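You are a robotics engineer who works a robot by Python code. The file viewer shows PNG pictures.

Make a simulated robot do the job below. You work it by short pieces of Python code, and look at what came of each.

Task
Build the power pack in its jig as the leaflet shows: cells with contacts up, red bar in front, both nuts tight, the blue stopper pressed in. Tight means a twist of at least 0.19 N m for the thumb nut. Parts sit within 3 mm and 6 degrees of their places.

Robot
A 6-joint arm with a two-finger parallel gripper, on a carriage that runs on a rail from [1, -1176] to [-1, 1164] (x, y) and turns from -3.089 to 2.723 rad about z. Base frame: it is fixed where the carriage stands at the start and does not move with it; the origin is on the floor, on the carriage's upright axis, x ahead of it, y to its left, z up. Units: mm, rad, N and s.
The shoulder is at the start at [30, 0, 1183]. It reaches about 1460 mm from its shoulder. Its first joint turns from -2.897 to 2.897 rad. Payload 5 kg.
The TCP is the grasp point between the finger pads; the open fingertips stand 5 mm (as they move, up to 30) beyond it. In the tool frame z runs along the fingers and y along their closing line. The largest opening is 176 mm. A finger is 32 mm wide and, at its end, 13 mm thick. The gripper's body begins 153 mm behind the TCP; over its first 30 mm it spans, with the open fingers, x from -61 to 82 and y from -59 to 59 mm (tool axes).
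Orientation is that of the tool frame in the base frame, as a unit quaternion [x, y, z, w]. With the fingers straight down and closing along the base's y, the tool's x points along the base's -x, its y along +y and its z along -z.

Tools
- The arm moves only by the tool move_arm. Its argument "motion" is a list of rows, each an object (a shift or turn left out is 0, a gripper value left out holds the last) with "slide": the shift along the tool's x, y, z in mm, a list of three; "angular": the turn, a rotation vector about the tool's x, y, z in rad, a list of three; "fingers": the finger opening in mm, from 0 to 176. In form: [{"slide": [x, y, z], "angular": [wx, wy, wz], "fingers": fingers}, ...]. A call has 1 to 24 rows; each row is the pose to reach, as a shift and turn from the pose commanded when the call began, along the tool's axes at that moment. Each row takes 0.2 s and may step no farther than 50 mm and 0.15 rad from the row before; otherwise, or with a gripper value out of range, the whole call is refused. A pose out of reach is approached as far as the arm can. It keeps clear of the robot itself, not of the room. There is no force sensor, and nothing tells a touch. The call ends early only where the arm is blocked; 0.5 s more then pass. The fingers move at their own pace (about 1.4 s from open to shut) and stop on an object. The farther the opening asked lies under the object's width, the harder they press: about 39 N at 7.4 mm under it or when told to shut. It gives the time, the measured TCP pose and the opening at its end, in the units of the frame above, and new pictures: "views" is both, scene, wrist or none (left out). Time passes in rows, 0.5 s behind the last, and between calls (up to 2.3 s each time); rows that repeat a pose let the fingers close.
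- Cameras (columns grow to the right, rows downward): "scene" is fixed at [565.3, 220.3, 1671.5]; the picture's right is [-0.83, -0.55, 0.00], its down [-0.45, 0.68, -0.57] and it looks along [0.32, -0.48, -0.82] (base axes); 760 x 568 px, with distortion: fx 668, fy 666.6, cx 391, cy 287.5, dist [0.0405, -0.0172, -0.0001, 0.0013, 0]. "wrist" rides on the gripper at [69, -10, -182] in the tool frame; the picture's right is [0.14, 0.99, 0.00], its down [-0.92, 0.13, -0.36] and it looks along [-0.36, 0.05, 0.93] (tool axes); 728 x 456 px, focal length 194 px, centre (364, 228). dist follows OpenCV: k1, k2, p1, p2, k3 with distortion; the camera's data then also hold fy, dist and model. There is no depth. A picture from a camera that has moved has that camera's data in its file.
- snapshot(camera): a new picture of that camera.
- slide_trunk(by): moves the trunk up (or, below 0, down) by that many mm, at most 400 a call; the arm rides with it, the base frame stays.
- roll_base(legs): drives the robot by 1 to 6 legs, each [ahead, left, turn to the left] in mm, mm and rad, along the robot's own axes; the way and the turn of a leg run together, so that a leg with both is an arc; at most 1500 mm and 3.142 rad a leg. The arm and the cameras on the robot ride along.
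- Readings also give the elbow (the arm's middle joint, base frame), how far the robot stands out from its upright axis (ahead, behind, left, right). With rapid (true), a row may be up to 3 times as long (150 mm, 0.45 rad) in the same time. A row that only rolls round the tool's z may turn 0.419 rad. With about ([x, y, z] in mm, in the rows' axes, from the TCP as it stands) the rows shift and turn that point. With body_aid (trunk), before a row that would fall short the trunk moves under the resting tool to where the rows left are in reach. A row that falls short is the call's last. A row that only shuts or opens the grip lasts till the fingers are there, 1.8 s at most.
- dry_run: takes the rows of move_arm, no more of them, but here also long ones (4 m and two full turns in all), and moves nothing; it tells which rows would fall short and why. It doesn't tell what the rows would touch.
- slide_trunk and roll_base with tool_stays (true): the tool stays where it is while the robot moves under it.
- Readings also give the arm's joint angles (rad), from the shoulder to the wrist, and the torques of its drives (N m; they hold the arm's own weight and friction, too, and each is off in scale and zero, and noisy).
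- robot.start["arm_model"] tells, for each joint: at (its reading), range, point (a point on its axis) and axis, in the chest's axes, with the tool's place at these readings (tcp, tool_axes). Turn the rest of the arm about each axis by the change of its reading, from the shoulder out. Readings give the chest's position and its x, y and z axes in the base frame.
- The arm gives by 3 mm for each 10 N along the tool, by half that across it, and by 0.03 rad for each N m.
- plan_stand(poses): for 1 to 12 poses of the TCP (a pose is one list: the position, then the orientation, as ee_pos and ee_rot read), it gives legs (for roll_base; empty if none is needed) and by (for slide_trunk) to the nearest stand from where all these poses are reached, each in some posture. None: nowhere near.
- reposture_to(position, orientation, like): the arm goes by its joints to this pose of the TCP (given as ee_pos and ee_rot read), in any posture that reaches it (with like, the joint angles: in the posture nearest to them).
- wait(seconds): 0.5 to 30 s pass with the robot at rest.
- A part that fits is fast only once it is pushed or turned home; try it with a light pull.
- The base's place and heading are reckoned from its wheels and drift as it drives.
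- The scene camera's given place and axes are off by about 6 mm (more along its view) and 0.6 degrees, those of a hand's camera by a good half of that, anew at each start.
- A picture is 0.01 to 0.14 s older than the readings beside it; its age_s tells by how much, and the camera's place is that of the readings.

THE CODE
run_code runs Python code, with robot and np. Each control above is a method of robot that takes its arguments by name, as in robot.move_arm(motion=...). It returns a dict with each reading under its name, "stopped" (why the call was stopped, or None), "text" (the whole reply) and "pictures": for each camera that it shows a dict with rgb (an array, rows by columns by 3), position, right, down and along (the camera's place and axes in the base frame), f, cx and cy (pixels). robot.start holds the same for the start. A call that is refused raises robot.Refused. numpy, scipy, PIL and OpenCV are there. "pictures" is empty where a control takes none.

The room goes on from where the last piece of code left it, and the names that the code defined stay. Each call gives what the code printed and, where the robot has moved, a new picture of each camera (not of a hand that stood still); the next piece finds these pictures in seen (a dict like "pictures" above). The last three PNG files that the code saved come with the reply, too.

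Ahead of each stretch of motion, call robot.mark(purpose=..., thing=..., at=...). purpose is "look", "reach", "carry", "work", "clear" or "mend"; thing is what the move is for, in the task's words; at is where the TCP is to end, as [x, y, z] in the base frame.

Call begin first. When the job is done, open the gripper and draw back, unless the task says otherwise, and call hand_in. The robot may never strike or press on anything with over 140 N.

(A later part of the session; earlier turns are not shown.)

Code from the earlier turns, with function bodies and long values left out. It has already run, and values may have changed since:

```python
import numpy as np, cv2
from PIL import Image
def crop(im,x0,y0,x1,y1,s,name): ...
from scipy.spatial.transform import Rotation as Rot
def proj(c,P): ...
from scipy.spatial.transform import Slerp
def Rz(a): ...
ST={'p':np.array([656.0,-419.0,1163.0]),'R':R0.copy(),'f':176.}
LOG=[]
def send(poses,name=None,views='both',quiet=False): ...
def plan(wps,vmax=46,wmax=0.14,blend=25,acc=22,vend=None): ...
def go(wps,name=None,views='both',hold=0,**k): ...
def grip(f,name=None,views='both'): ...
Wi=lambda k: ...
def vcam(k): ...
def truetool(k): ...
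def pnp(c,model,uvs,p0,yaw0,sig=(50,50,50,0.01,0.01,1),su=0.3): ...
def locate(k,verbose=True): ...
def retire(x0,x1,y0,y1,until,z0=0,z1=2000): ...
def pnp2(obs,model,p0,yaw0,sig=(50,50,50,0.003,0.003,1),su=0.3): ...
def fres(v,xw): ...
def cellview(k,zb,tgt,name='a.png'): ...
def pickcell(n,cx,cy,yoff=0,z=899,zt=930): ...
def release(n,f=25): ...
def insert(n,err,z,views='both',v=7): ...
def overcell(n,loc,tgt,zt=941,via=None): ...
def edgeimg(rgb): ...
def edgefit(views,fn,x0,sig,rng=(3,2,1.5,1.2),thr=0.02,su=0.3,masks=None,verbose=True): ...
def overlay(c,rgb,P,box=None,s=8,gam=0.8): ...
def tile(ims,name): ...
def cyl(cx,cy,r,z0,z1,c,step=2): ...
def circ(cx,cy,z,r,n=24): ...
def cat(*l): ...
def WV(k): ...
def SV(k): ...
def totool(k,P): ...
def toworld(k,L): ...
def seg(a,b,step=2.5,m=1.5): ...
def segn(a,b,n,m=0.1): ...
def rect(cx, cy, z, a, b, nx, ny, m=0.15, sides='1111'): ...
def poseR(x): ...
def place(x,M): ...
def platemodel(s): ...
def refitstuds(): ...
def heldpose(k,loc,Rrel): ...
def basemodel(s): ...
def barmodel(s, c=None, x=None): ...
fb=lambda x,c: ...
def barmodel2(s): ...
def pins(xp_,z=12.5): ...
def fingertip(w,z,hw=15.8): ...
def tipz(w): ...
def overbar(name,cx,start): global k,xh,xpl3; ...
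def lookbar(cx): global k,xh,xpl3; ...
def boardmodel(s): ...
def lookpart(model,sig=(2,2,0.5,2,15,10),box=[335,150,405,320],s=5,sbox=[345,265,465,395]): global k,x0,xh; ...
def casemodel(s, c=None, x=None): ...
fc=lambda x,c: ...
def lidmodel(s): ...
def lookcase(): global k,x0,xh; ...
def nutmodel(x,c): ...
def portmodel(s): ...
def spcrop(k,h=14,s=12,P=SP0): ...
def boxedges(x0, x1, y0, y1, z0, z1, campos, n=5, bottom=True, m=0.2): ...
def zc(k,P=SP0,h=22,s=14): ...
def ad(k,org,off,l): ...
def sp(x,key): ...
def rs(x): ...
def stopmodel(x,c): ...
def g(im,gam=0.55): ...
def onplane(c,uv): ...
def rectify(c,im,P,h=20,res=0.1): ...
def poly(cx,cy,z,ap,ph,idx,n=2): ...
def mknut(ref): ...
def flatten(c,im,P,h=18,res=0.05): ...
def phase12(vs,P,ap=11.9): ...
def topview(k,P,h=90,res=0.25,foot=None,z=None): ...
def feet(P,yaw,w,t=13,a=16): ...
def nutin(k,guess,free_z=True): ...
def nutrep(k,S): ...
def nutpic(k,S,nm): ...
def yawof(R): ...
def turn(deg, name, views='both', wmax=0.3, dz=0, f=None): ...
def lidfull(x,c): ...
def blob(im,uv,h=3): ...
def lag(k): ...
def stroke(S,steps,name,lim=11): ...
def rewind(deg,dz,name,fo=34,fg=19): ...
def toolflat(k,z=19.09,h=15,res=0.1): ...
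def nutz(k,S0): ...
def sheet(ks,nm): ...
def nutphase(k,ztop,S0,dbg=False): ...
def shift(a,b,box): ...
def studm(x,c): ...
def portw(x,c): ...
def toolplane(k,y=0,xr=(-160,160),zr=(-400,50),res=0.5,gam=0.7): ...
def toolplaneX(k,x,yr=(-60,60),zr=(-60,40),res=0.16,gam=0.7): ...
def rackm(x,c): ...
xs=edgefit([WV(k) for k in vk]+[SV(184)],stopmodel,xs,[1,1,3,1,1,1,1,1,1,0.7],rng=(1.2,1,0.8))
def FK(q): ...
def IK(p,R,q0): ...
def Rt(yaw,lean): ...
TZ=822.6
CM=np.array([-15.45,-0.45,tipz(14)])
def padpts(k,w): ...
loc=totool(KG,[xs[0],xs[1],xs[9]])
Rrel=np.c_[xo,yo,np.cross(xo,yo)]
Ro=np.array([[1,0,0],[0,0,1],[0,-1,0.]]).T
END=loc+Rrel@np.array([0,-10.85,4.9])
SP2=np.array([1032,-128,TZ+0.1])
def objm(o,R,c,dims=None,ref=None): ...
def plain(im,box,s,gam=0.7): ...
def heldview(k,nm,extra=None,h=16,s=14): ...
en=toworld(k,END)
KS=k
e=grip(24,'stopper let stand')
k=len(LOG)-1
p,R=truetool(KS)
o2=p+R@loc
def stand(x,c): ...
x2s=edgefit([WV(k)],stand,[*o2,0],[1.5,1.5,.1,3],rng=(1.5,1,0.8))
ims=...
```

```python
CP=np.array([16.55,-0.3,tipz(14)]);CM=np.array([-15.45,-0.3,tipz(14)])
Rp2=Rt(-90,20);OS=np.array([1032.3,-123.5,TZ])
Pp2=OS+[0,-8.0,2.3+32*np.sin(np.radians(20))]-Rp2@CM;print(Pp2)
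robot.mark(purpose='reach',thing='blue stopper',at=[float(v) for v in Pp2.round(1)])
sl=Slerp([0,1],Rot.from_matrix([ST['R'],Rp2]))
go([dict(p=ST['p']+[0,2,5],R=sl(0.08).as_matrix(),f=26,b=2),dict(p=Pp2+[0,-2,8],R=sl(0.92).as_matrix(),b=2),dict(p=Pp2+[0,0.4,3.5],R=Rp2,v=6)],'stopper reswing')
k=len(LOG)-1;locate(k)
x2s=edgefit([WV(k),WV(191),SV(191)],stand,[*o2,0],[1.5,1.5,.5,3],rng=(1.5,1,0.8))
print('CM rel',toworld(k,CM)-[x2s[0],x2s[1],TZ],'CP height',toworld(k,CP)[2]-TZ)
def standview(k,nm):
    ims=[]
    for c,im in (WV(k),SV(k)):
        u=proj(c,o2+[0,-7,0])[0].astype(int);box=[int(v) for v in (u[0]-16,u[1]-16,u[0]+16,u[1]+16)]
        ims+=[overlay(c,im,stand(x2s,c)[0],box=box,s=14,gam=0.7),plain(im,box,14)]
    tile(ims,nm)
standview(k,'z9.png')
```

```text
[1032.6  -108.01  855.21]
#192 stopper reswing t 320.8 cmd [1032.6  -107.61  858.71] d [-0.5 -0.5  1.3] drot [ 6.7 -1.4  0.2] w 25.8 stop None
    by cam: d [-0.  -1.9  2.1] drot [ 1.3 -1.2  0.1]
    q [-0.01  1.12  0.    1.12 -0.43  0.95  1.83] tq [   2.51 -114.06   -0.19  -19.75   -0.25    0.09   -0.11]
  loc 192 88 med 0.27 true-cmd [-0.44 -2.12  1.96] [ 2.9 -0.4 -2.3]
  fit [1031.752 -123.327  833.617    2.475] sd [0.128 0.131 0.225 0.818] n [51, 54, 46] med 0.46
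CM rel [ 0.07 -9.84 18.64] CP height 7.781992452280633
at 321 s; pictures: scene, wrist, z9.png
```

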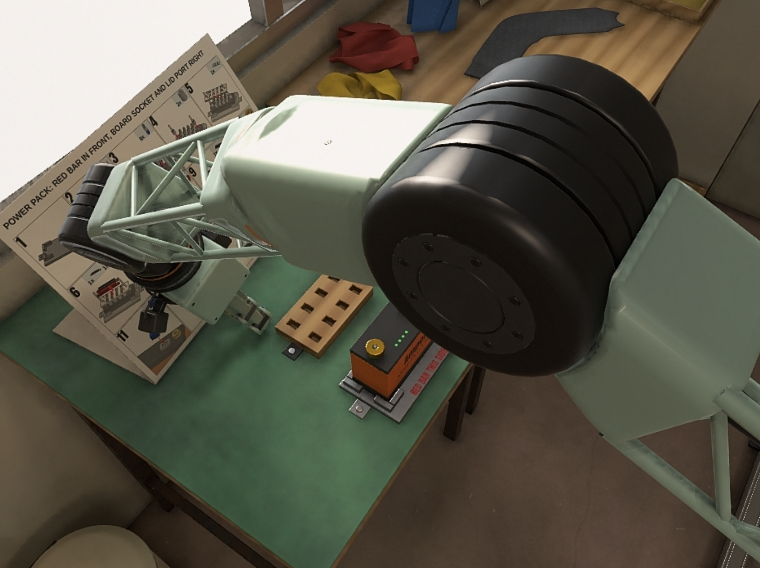

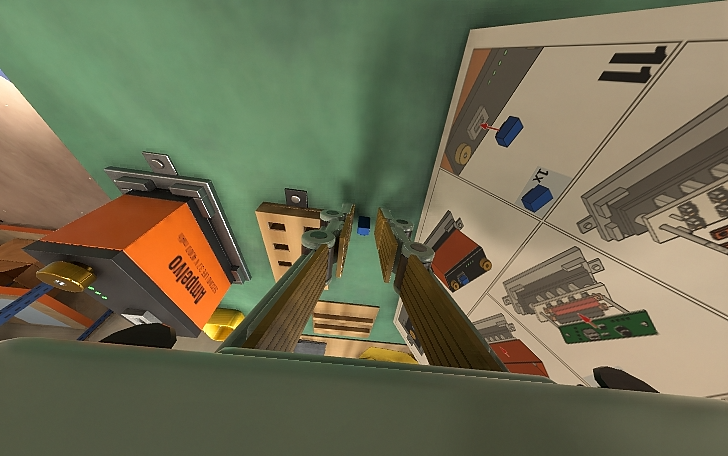

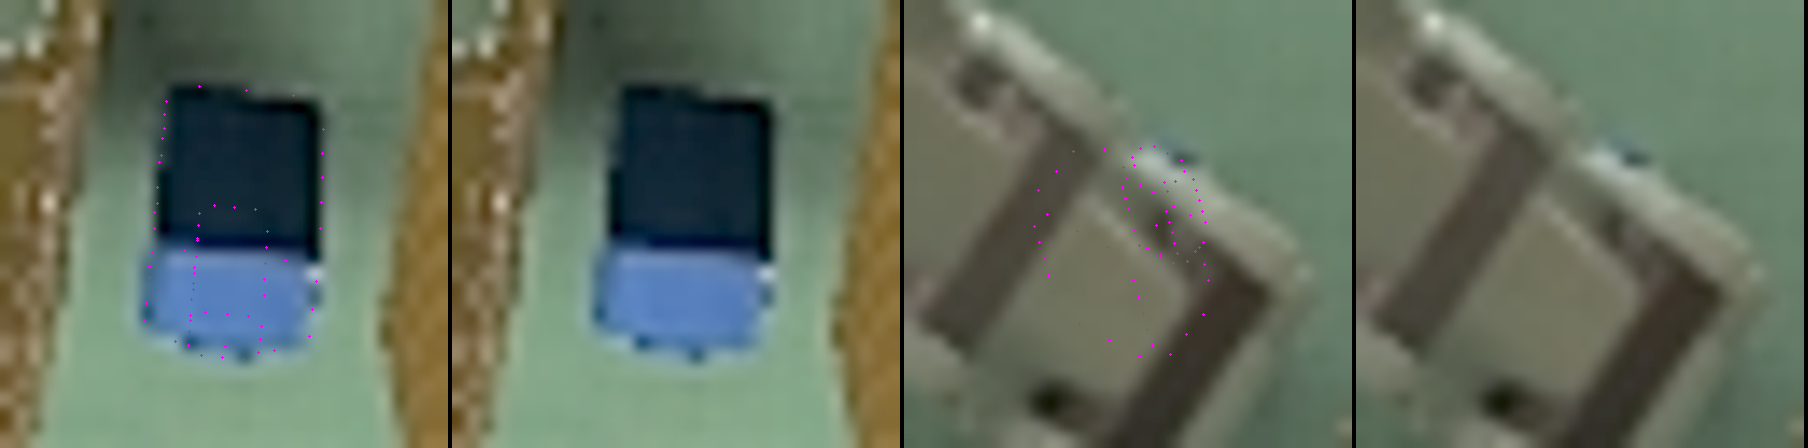

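```python
p=ST['p']+[-0.05,1.8,-5.3]
ps=plan([dict(p=p,v=4)])+[(p,ST['R'],26),(p,ST['R'],4)]
e=send(ps,'stopper grip2');k=len(LOG)-1;locate(k);KG2=k
assert 12<e['w']<16
x3s=edgefit([WV(k)],stand,[*x2s[:3],0],[1,1,.05,.3],rng=(1.5,1,0.8))
print('CM rel',toworld(k,CM)-[x3s[0],x3s[1],TZ],'CP height',toworld(k,CP)[2]-TZ)
x2s=x3s;standview(k,'z10.png')
```

```text
#193 stopper grip2 t 322.1 cmd [1032.55 -105.81  853.41] d [-0.5 -1.5 -0.4] drot [ 2.3 -0.2 -1.4] w 13.9 stop None
    by cam: d [-1.2 -3.1  0.8] drot [ 0.4 -0.4 -0.4]
    q [-0.01  1.12  0.    1.11 -0.43  0.95  1.84] tq [   2.   -116.45    0.34  -18.63   -0.22    0.14    0.07]
  loc 193 92 med 0.26 true-cmd [ 0.33 -2.23  0.79] [ 1.5 -0.7 -0.7]
  fit [1032.869 -123.547  833.616    0.034] sd [0.125 0.267 0.05  0.292] n [47] med 0.4
CM rel [-0.3  -7.95 12.2 ] CP height 1.2964217344781446
at 322 s; pictures: scene, wrist, z10.png
```

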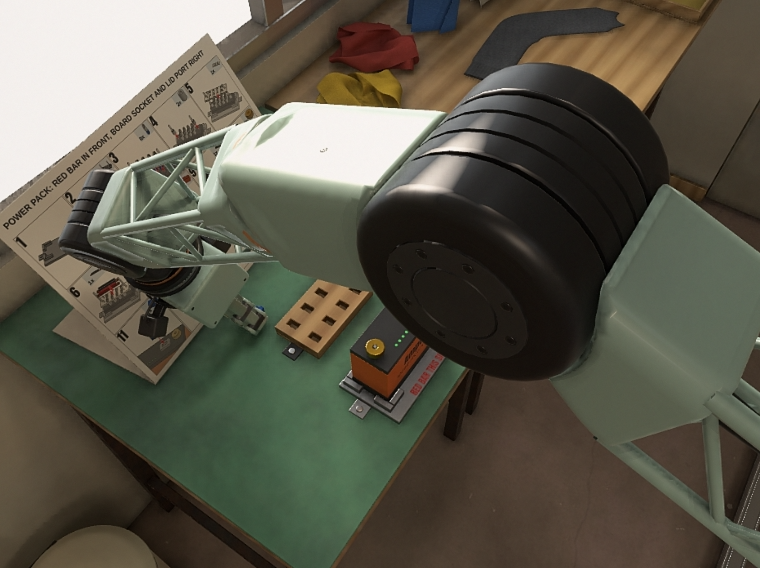

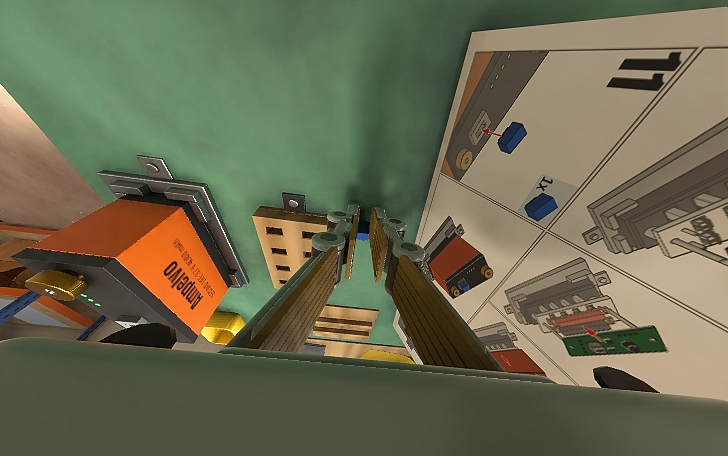

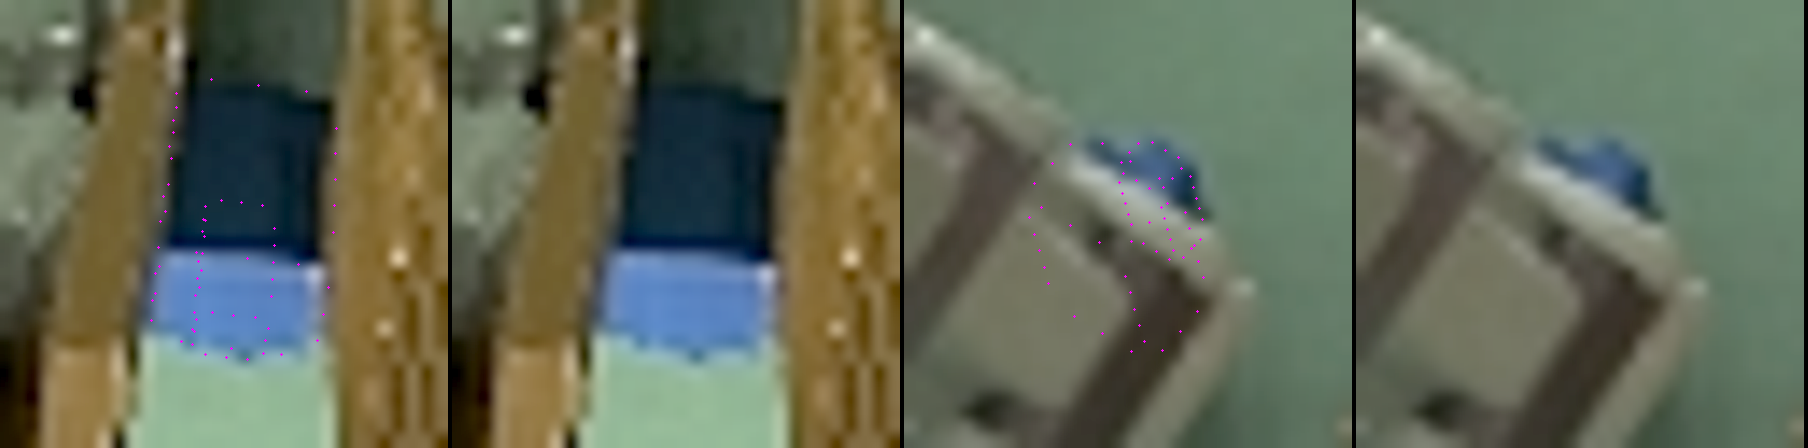

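```python
pg,Rg=truetool(KG2);Rrel=Rg.T@Ro;loc=totool(KG2,x3s[:3]);print(loc)
xo=np.array([0,1,0.])*np.sign(Rrel[1,0]);yo=Rrel[:,1]-xo*(Rrel[:,1]@xo);yo/=np.linalg.norm(yo);Rrel=np.c_[xo,yo,np.cross(xo,yo)]
xp0=[818.5,-212,928.5,-0.25,10,14,3.55,7.4]
xpS=edgefit([SV(189),SV(190),SV(191)],portw,xp0,[2,2,.05,1,.3,.3,.3,.3],rng=(1.5,1.2,1))
xp=edgefit([WV(184),WV(183),WV(182),WV(180),WV(177),SV(189),SV(191)],portw,xp0,[2,2,.5,1,.3,.3,.3,.3],rng=(1.5,1.2,1))
tile([overlay(c,r,portw(xp,c)[0],s=11) for c,r in (WV(184),WV(182),WV(177),SV(191))],'p1.png')
PLUG=loc+Rrel@np.array([0,0,xs[5]+xs[8]])
Rf=Rz(np.radians(xp[3]))@np.diag([1.,-1,-1]);Ri=Rf@Rrel.T;PORT=xp[:3].copy();Pi=PORT-Ri@PLUG;print(PORT,Pi,'lean',np.degrees(np.arccos(-Ri[2,2])),'corner over port when home',(Pi+Ri@CM)[2]-xs[8]-PORT[2])
```

```text
[-7.57 -0.01 24.63]
  fit [ 818.46  -211.707  928.5     -0.199   10.14    14.093    3.431    7.341] sd [0.085 0.113 0.05  0.557 0.099 0.12  0.125 0.163] n [44, 44, 44] med 0.03
  fit [ 818.412 -211.506  928.713   -0.353   10.085   14.007    3.566    7.278] sd [0.056 0.071 0.212 0.349 0.059 0.065 0.078 0.106] n [44, 44, 44, 44, 44, 44, 44] med 0.21
[ 818.41 -211.51  928.71] [ 818.3  -232.09  958.85] lean 70.0876153761378 corner over port when home 1.8688082255014251
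at 322 s; pictures: p1.png
```

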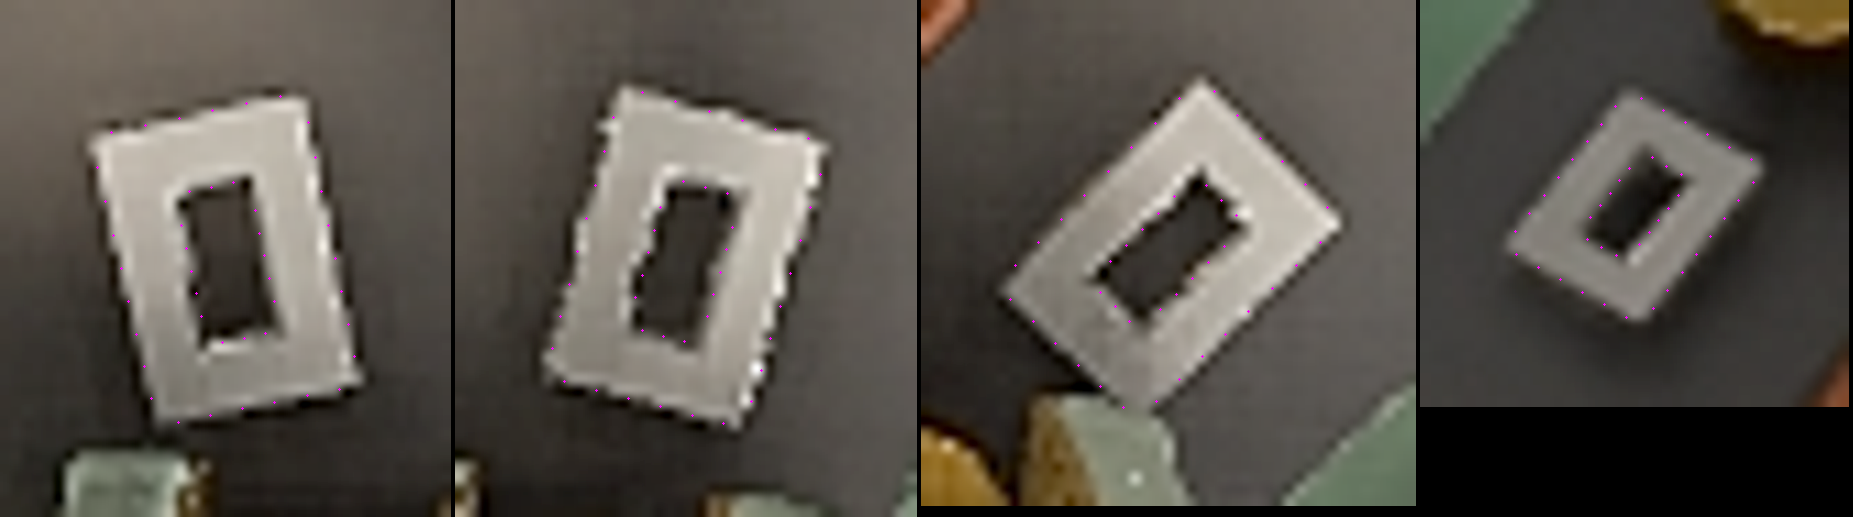

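```python
PORT=np.array([818.43,-211.58,928.6]);Rf=Rz(np.radians(-0.28))@np.diag([1.,-1,-1]);Ri=Rf@Rrel.T;Pi=PORT-Ri@PLUG
robot.mark(purpose='carry',thing='blue stopper',at=[float(v) for v in (Pi-[0,0,4.8]).round(1)])
sl=Slerp([0,1],Rot.from_matrix([ST['R'],Ri]))
go([dict(p=ST['p']+[0,0,55],R=sl(0.05).as_matrix(),b=25),dict(p=[925,-185,1000],R=sl(0.58).as_matrix(),b=45),dict(p=Pi+[0,0,42],R=Ri,b=18),dict(p=Pi+[0,0,7.5],v=12)],'stopper over port')
k=len(LOG)-1;locate(k)
def plugrep(k):
    p,R=truetool(k);Rr=Rot.from_matrix(R@Rrel@Rf.T).as_rotvec()*1000
    print('plug - port',(toworld(k,PLUG)-PORT).round(2),'tilt mrad',Rr.round(1))
plugrep(k)
PW=portw([*PORT,-0.28,10.05,14,3.55,7.3],None)[0]
heldview(k,'p2.png',PW,h=22,s=10)
```

```text
#194 stopper over port t 325.8 cmd [ 818.34 -232.16  966.24] d [-0.4  0.7 -0. ] drot [ 0.6 -1.5  2.1] w 13.9 stop None
    by cam: d [ 0.1 -0.3 -1.8] drot [ 0.6 -0.9  1.5]
    q [0.61 1.16 0.   1.26 0.89 1.67 0.57] tq [   3.06 -111.3     1.38  -14.48    1.74    1.86    0.08]
  loc 194 172 med 0.08 true-cmd [-0.49  0.45  0.02] [ 2.6 -2.1  1.9]
plug - port [-0.47  0.53  7.57] tilt mrad [ 2.6 -2.1  1.9]
at 326 s; pictures: scene, wrist, p2.png
```

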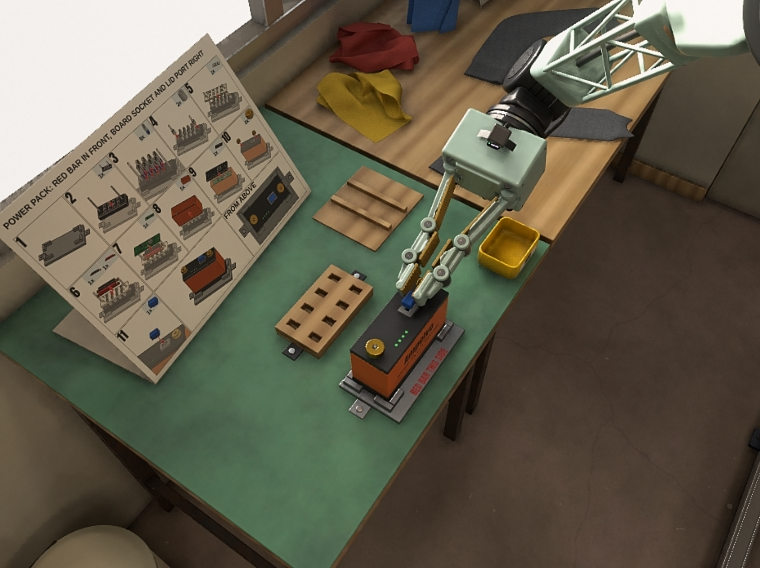

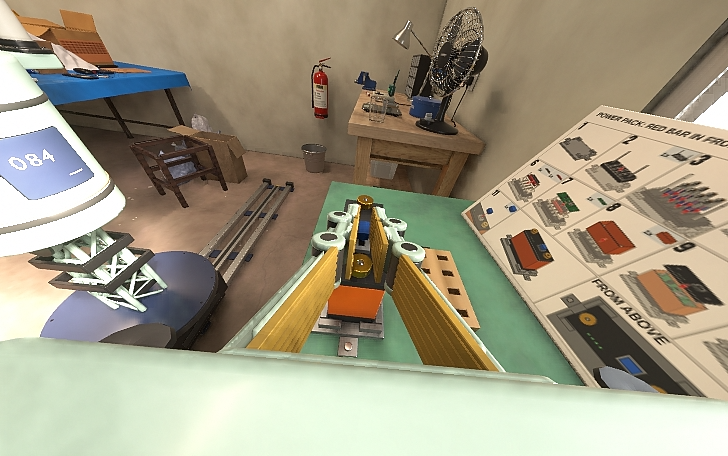

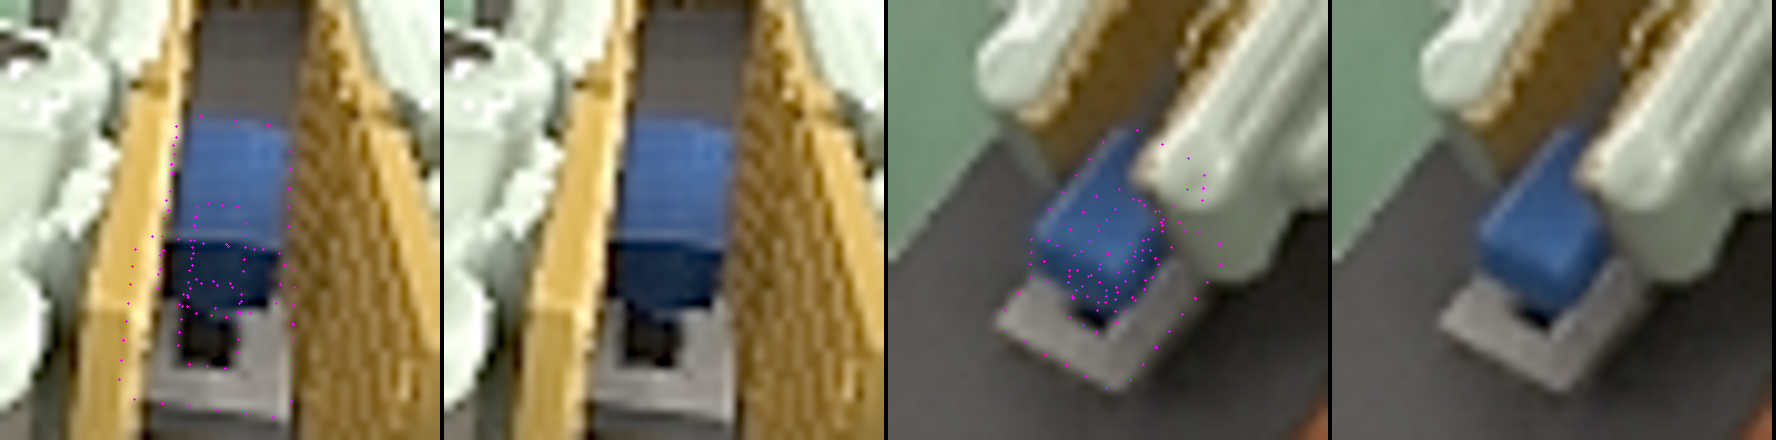

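```python
def blockm(x,c):
    a,b,h=6.85,10.85,9.85
    if c['position'][1]<-250:   # wrist camera, looking along +y
        L=[segn([-a,b,0],[a,b,0],5,.2),segn([-a,-b,0],[a,-b,0],5,.2),segn([-a,-b,-h],[-3.6,-b,-h],2,.3),segn([3.6,-b,-h],[a,-b,-h],2,.3),segn([-a,-b,0],[-a,b,0],8,.1),segn([a,-b,0],[a,b,0],8,.1),segn([-a,-b,0],[-a,-b,-h],3,.2),segn([a,-b,0],[a,-b,-h],3,.2)]
    else:
        L=[segn([a,-b+3,0],[a,b,0],7,.1),segn([-a,b,0],[a,b,0],5,.2),segn([-a,1,0],[-a,b,0],3,.2),segn([-a,b,-h],[a,b,-h],5,.2),segn([a,b,0],[a,b,-h],3,.2),segn([-a,3,-h],[-a,b,-h],3,.2)]
    return place(np.array([x[0],x[1],x[2],-0.2,0,0]),cat(*L))
def portv(x,c):
    if c['position'][1]<-250: L=[segn([-6,-14,0],[6,-14,0],6),segn([-3.55,-7.3,0],[3.55,-7.3,0],4,.2),segn([-3.55,-7.3,0],[-3.55,-1,0],4,.2),segn([3.55,-7.3,0],[3.55,-1,0],4,.2)]
    else: L=[segn([-10.1,14,0],[10.1,14,0],8),segn([-10.1,14,0],[-10.1,-4,0],8),segn([10.1,14,0],[10.1,6,0],4,.2)]
    return place(np.array([x[0],x[1],x[2],-0.28,0,0]),cat(*L))
k=194
xb=edgefit([WV(k),SV(k)],blockm,toworld(k,loc),[2,2,2],rng=(1.5,1,0.8));print('predicted',toworld(k,loc))
xv=edgefit([WV(k),SV(k)],portv,PORT,[2,2,2],rng=(1.5,1,0.8));print('block top - port',xb-xv)
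tile([overlay(c,r,np.vstack([blockm(xb,c)[0],portv(xv,c)[0]]),s=15,gam=0.7) for c,r in (WV(k),SV(k))],'p3.png')
```

```text
fit [ 817.755 -211.087  951.013] sd [0.132 0.21  0.222] n [36, 25] med 0.38
predicted [ 817.93 -211.09  950.8 ]
  fit [ 818.354 -211.628  928.518] sd [0.174 0.202 0.253] n [18, 19] med 0.26
block top - port [-0.6   0.54 22.5 ]
at 326 s; pictures: p3.png
```

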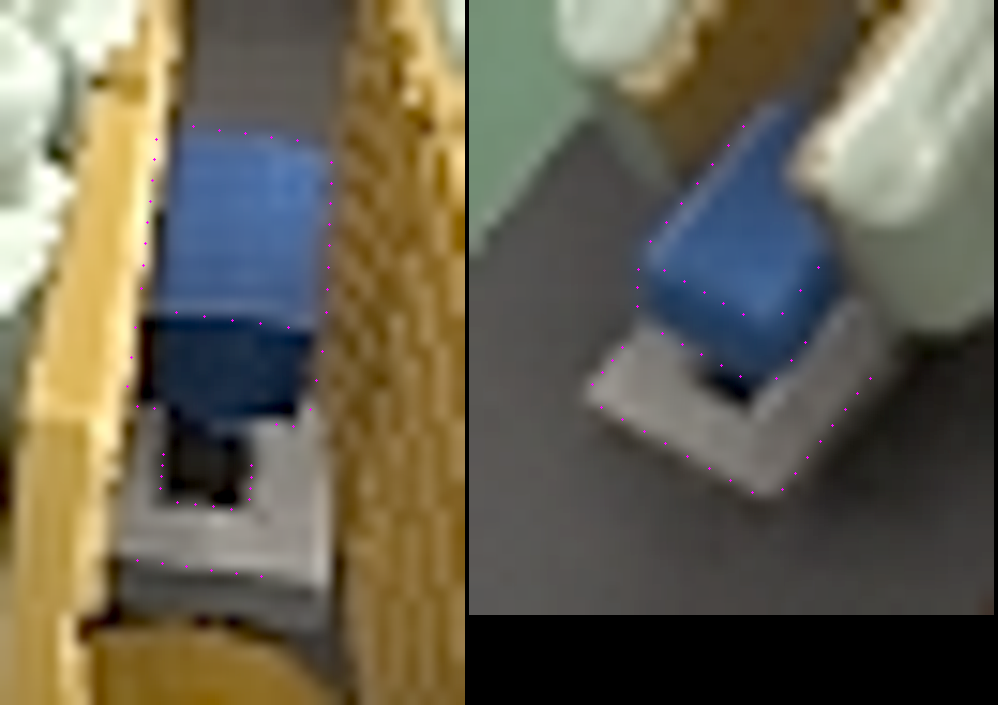

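```python
p0=ST['p']+[0.42,-0.45,0]
go([dict(p=p0+[0,0,-4],v=4,b=1),dict(p=p0+[0,0,-10.2],v=3)],'stopper enter')
k=len(LOG)-1;locate(k);plugrep(k)
def seatrep(k,nm):
    xb=edgefit([WV(k),SV(k)],blockm,toworld(k,loc),[2,2,2],rng=(1.5,1,0.8),verbose=False)
    print('block top - port',(xb-PORT).round(2),' vs hand',(xb-toworld(k,loc)).round(2))
    ims=[]
    for c,r in (WV(k),SV(k)):
        u=proj(c,PORT+[0,0,5])[0].astype(int);box=[int(v) for v in (u[0]-18,u[1]-18,u[0]+18,u[1]+18)]
        ims+=[overlay(c,r,blockm(xb,c)[0],box=box,s=12,gam=0.7),plain(r,box,12)]
    tile(ims,nm);return xb
xb=seatrep(k,'p4.png')
```

```text
#195 stopper enter t 327.1 cmd [ 818.76 -232.61  956.04] d [-0.5  0.2 -1. ] drot [ 1.  -1.2  4.1] w 13.9 stop None
    by cam: d [ 0.7 -1.8  0.2] drot [-1.1 -1.4  4. ]
    q [0.61 1.17 0.   1.25 0.89 1.67 0.57] tq [   2.9  -111.75    1.11  -13.86    1.71    1.71   -0.22]
  loc 195 175 med 0.08 true-cmd [ 0.34 -0.04  0.87] [ 0.7 -0.6  2.9]
plug - port [ 0.72 -0.47 -1.81] tilt mrad [ 0.7 -0.6  2.9]
block top - port [ 0.5  -0.13 12.7 ]  vs hand [-0.21  0.35 -0.12]
at 327 s; pictures: scene, wrist, p4.png
```

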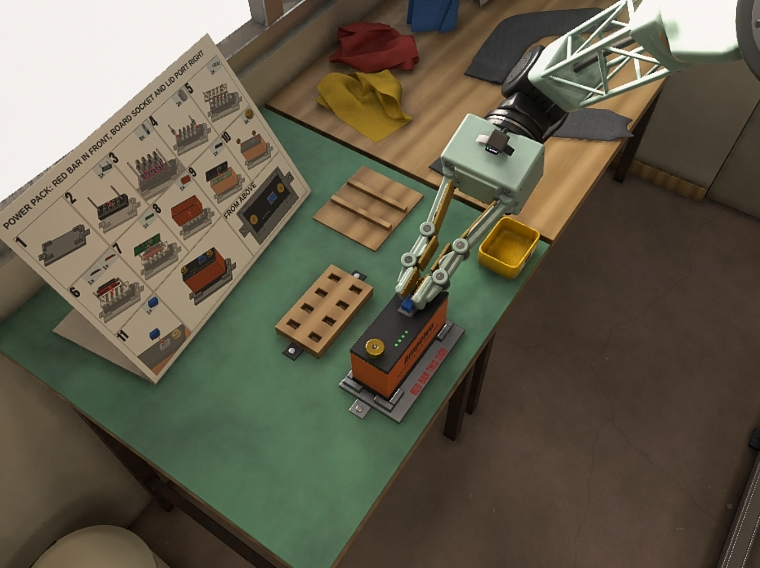

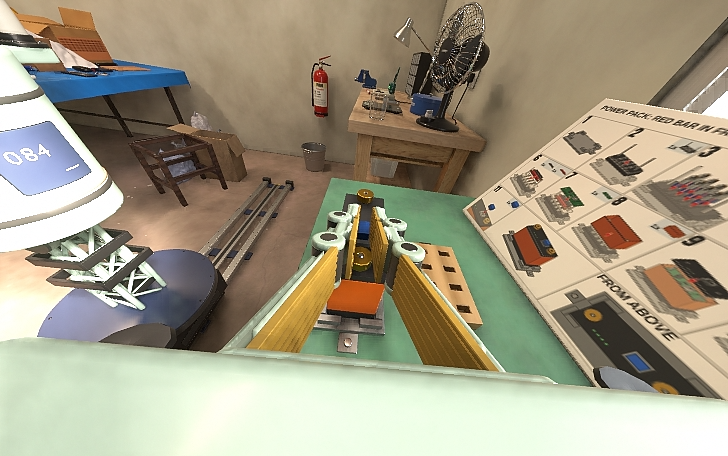

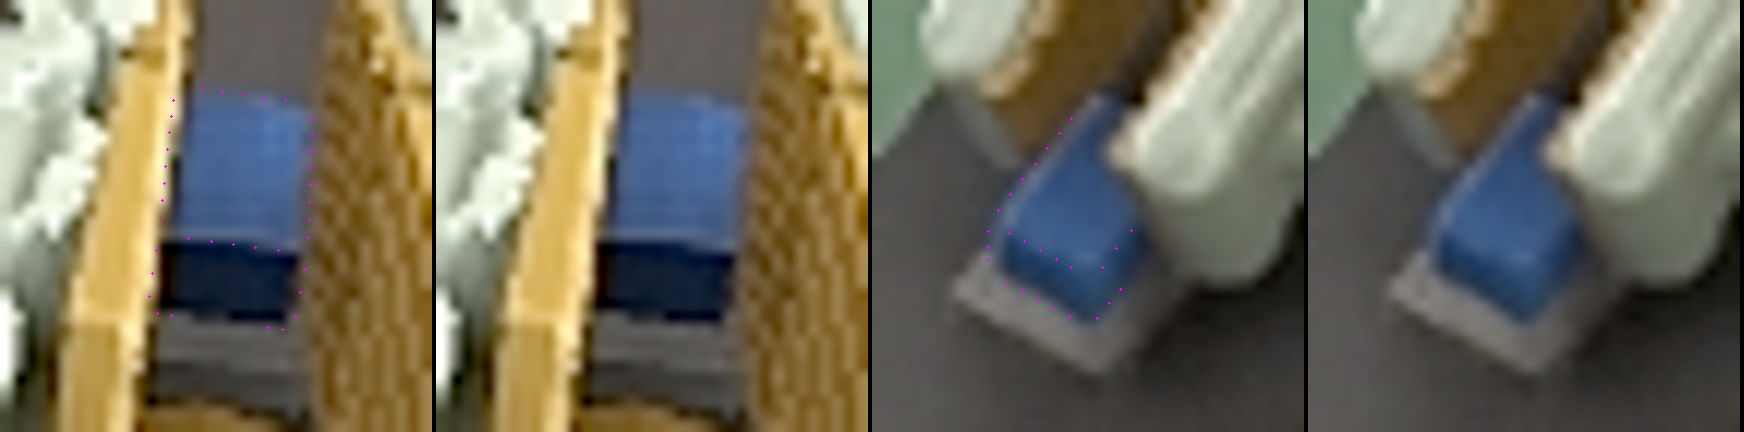

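```python
robot.mark(purpose='work',thing='blue stopper',at=[818.4,-232.3,954])
go(dict(p=ST['p']+[-0.4,0.2,-5.4],v=2),'stopper press')
k=len(LOG)-1;locate(k);plugrep(k);xb=seatrep(k,'p5.png')
```

```text
#196 stopper press t 327.8 cmd [ 818.36 -232.41  950.64] d [-1.   0.1  3.8] drot [ 8.9 -1.2  4.1] w 13.9 stop None
    by cam: d [ 0.8 -0.8  3.5] drot [ 5.8 -2.1  4.4]
    q [0.61 1.18 0.   1.25 0.89 1.67 0.57] tq [  5.34 -98.35   0.87 -11.55   0.06  -0.69  -0.07]
  loc 196 175 med 0.09 true-cmd [ 0.5  -0.06  4.16] [ 5.4 -0.8  4.8]
plug - port [ 0.45 -0.15 -3.83] tilt mrad [ 5.4 -0.8  4.8]
block top - port [ 0.29 -0.16 10.93]  vs hand [-0.15  0.07  0.13]
at 328 s; pictures: scene, wrist, p5.png
```

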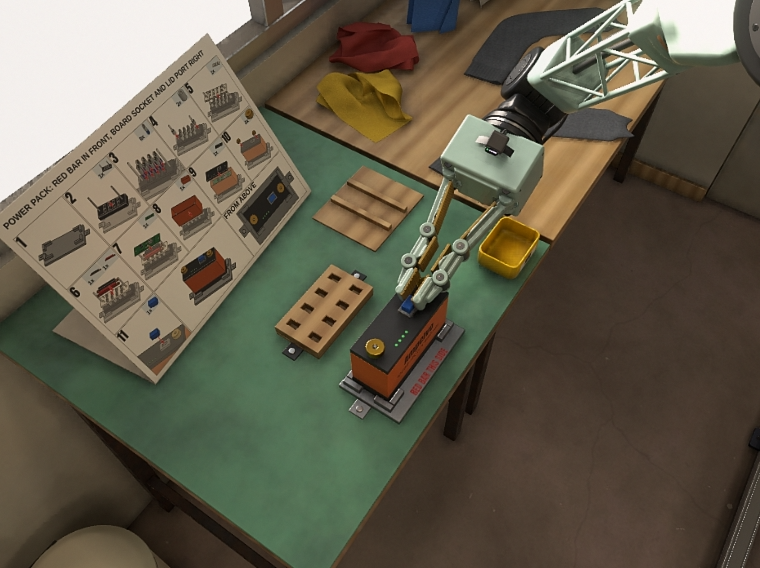

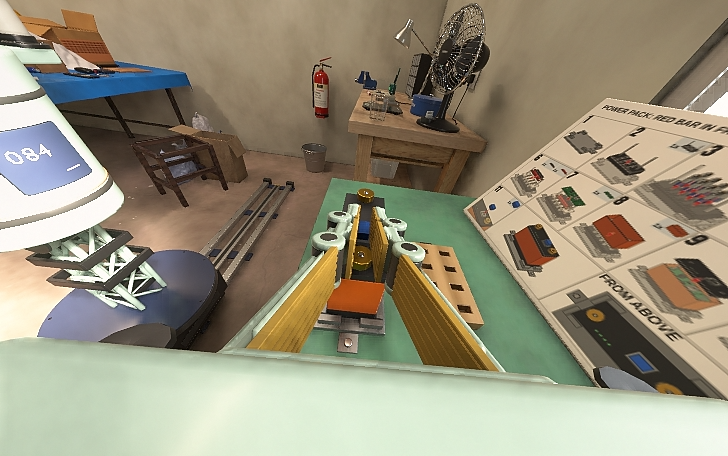

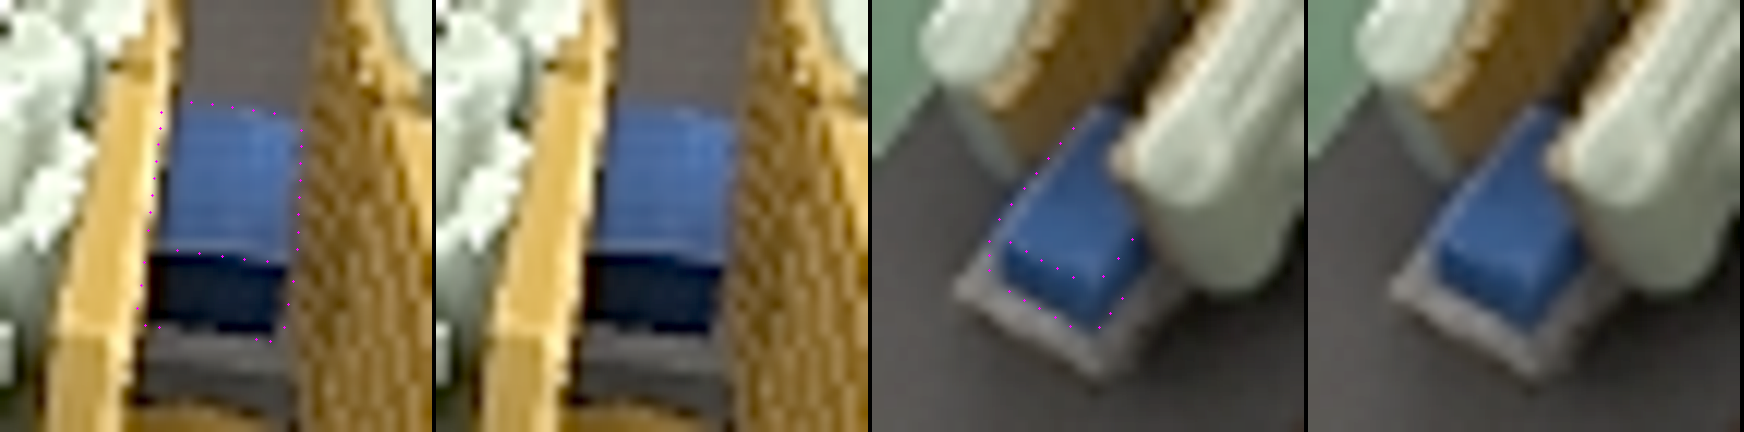

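```python
go(dict(p=ST['p']+[-0.2,0,-3.2],v=1.5),'stopper press2')
k=len(LOG)-1;locate(k);plugrep(k);xb=seatrep(k,'p6.png')
```

```text
#197 stopper press2 t 328.5 cmd [ 818.16 -232.41  947.44] d [-1.   0.   6.8] drot [13.9 -4.7  1.6] w 13.9 stop None
    by cam: d [ 0.6 -1.6  6.5] drot [11.  -3.8  2.7]
    q [0.61 1.18 0.   1.25 0.9  1.67 0.57] tq [  4.22 -89.04   0.29  -9.65  -1.75  -1.95  -0.04]
  loc 197 176 med 0.08 true-cmd [ 0.53 -0.32  7.38] [10.9 -3.2  3.2]
plug - port [ 0.38 -0.24 -3.69] tilt mrad [10.9 -3.2  3.2]
block top - port [ 0.16 -0.23 11.  ]  vs hand [-0.18  0.17  0.06]
at 329 s; pictures: scene, wrist, p6.png
```

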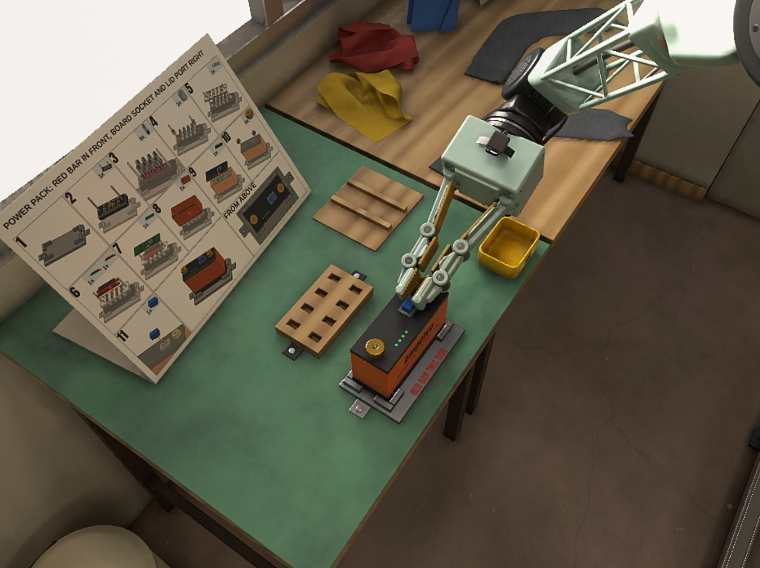

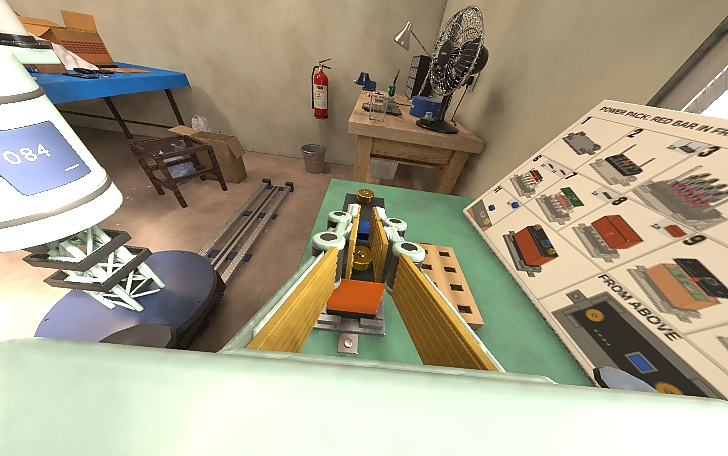

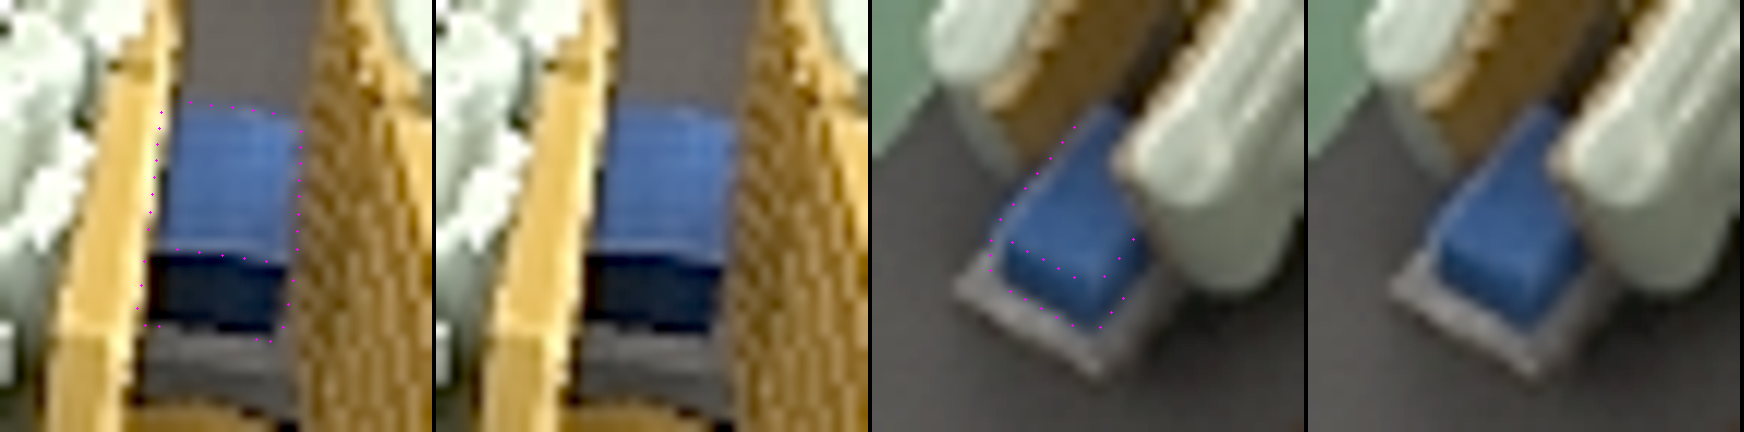

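```python
go(dict(p=[818.3,-232.45,956.8],v=3),'stopper pull check')
k=len(LOG)-1;locate(k);plugrep(k);xb=seatrep(k,'p7.png')
for q in (194,195,196,197,k):
    print(q,'lid near corner',shift(SV(194)[1],SV(q)[1],(345,338,395,378)),'port edge',shift(SV(197)[1],SV(q)[1],(397,309,412,319)),'block',shift(SV(197)[1],SV(q)[1],(402,301,412,309)))
```

```text
#198 stopper pull check t 329.7 cmd [ 818.3  -232.45  956.8 ] d [-0.3  0.8 -2.3] drot [-1.3 -1.2  4.1] w 13.9 stop None
    by cam: d [ 0.3 -0.1 -0.9] drot [-5.5 -1.6  3.1]
    q [0.61 1.17 0.   1.26 0.89 1.66 0.57] tq [   3.86 -117.61    0.97  -14.79    2.5     3.24   -0.1 ]
  loc 198 175 med 0.08 true-cmd [ 0.08  0.81 -0.65] [-3.9 -1.6  2.6]
plug - port [ 0.03  0.4  -2.67] tilt mrad [-3.9 -1.6  2.6]
block top - port [-0.19  0.93 11.76]  vs hand [-0.2   0.47 -0.2 ]
194 lid near corner (array([0., 0.]), 1.0) port edge (array([ 0.34, -0.34]), 0.74) block None
195 lid near corner (array([-0.01, -0.01]), 1.0) port edge (array([-0.15, -0.29]), 0.92) block (array([-0.17, -0.72]), 0.96)
196 lid near corner (array([ 0.04, -0.09]), 0.99) port edge (array([-0.05, -0.01]), 0.99) block (array([-0.09,  0.1 ]), 0.98)
197 lid near corner (array([ 0.08, -0.04]), 0.99) port edge (array([0., 0.]), 1.0) block (array([0., 0.]), 1.0)
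198 lid near corner (array([0.01, 0.39]), 0.97) port edge (array([0.03, 0.34]), 0.93) block (array([-0.11,  0.47]), 0.95)
at 330 s; pictures: scene, wrist, p7.png
```

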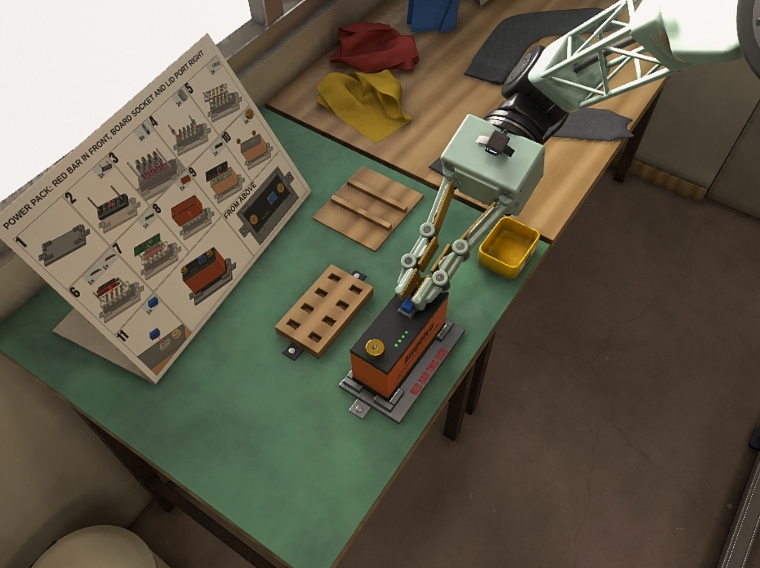

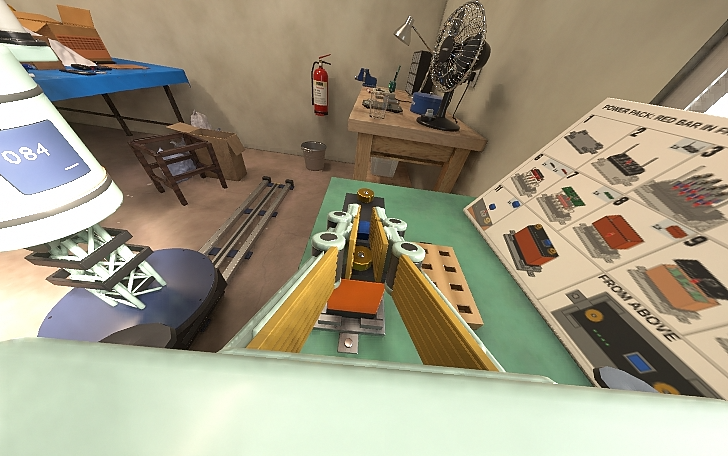

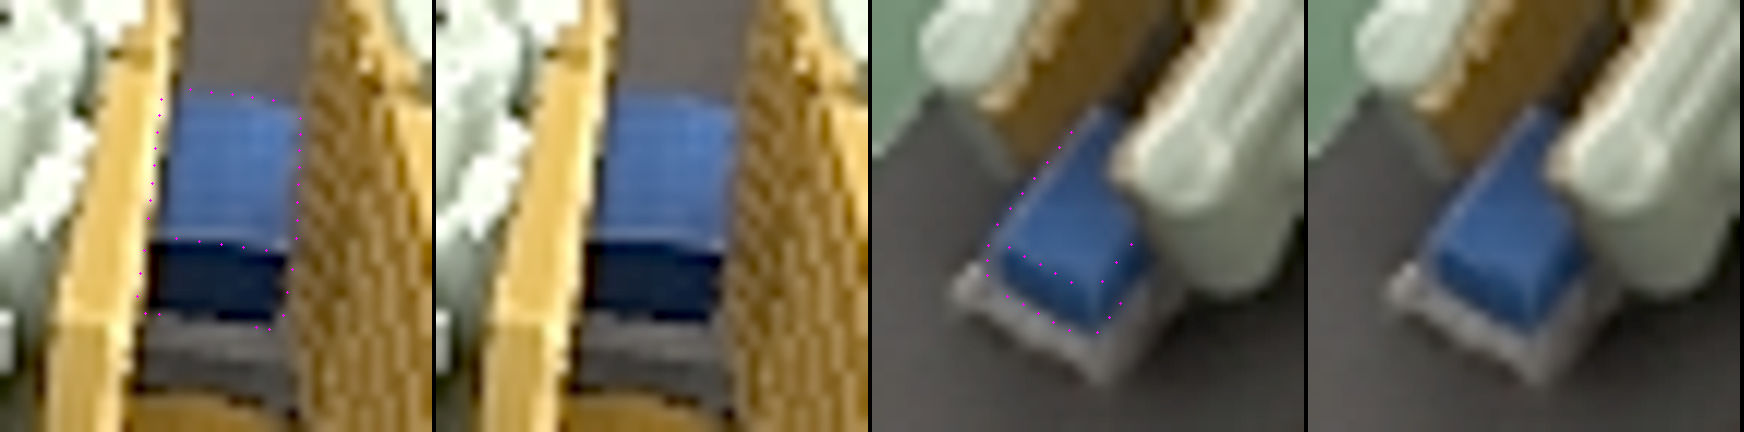

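```python
go(dict(p=[818.3,-232.45,952.6],v=2.5),'stopper set','none')
robot.mark(purpose='clear',thing='blue stopper',at=[818.3,-290,1060])
p=np.array([818.3,-232.45,954.4])
e=send([(p,ST['R'],4),(p,ST['R'],32)],'stopper release','none');assert e['w']>28
go([dict(p=p+[0,-4,35],b=18),dict(p=[818.3,-290,1060],R=Rt(-90.3,-50),f=70)],'draw back')
k=len(LOG)-1;locate(k)
crop(g(SV(k)[1],0.75),325,255,480,430,6,'f1.png')
u=proj(vcam(k),[818.5,-200,900])[0].astype(int);crop(g(Wi(k),0.75),u[0]-65,u[1]-70,u[0]+65,u[1]+85,7,'f2.png')
```

```text
#199 stopper set t 330.4 cmd [ 818.3  -232.45  952.6 ] d [0.4 1.1 1.8] drot [ 6.1 -2.3  3.3] w 13.9 stop None
    q [0.61 1.18 0.   1.25 0.89 1.67 0.57] tq [   3.74 -107.26   -0.26  -12.64    1.18    1.16   -0.13]
#200 stopper release t 331.3 cmd [ 818.3  -232.45  954.4 ] d [-0.4 -0.2 -0.9] drot [0.6 4.8 3. ] w 32.0 stop None
    q [0.61 1.17 0.   1.26 0.89 1.66 0.57] tq [   3.32 -112.11   -0.11  -13.6     1.82    1.81    0.1 ]
#201 draw back t 332.8 cmd [ 818.3 -290.  1060. ] d [ 1.   0.5 -0.7] drot [ 3.4 -2.1 -3.6] w 70.0 stop None
    by cam: d [ 0.2  0.2 -1.4] drot [ 2.7 -2.1 -4.2]
    q [0.61 0.95 0.   1.27 0.69 1.52 0.72] tq [   3.93 -108.22    0.97  -17.42    1.66    1.32   -0.05]
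  loc 201 167 med 0.07 true-cmd [ 0.25 -0.51  0.08] [ 1.9 -4.2 -6.4]
at 333 s; pictures: scene, wrist, f1.png, f2.png
```

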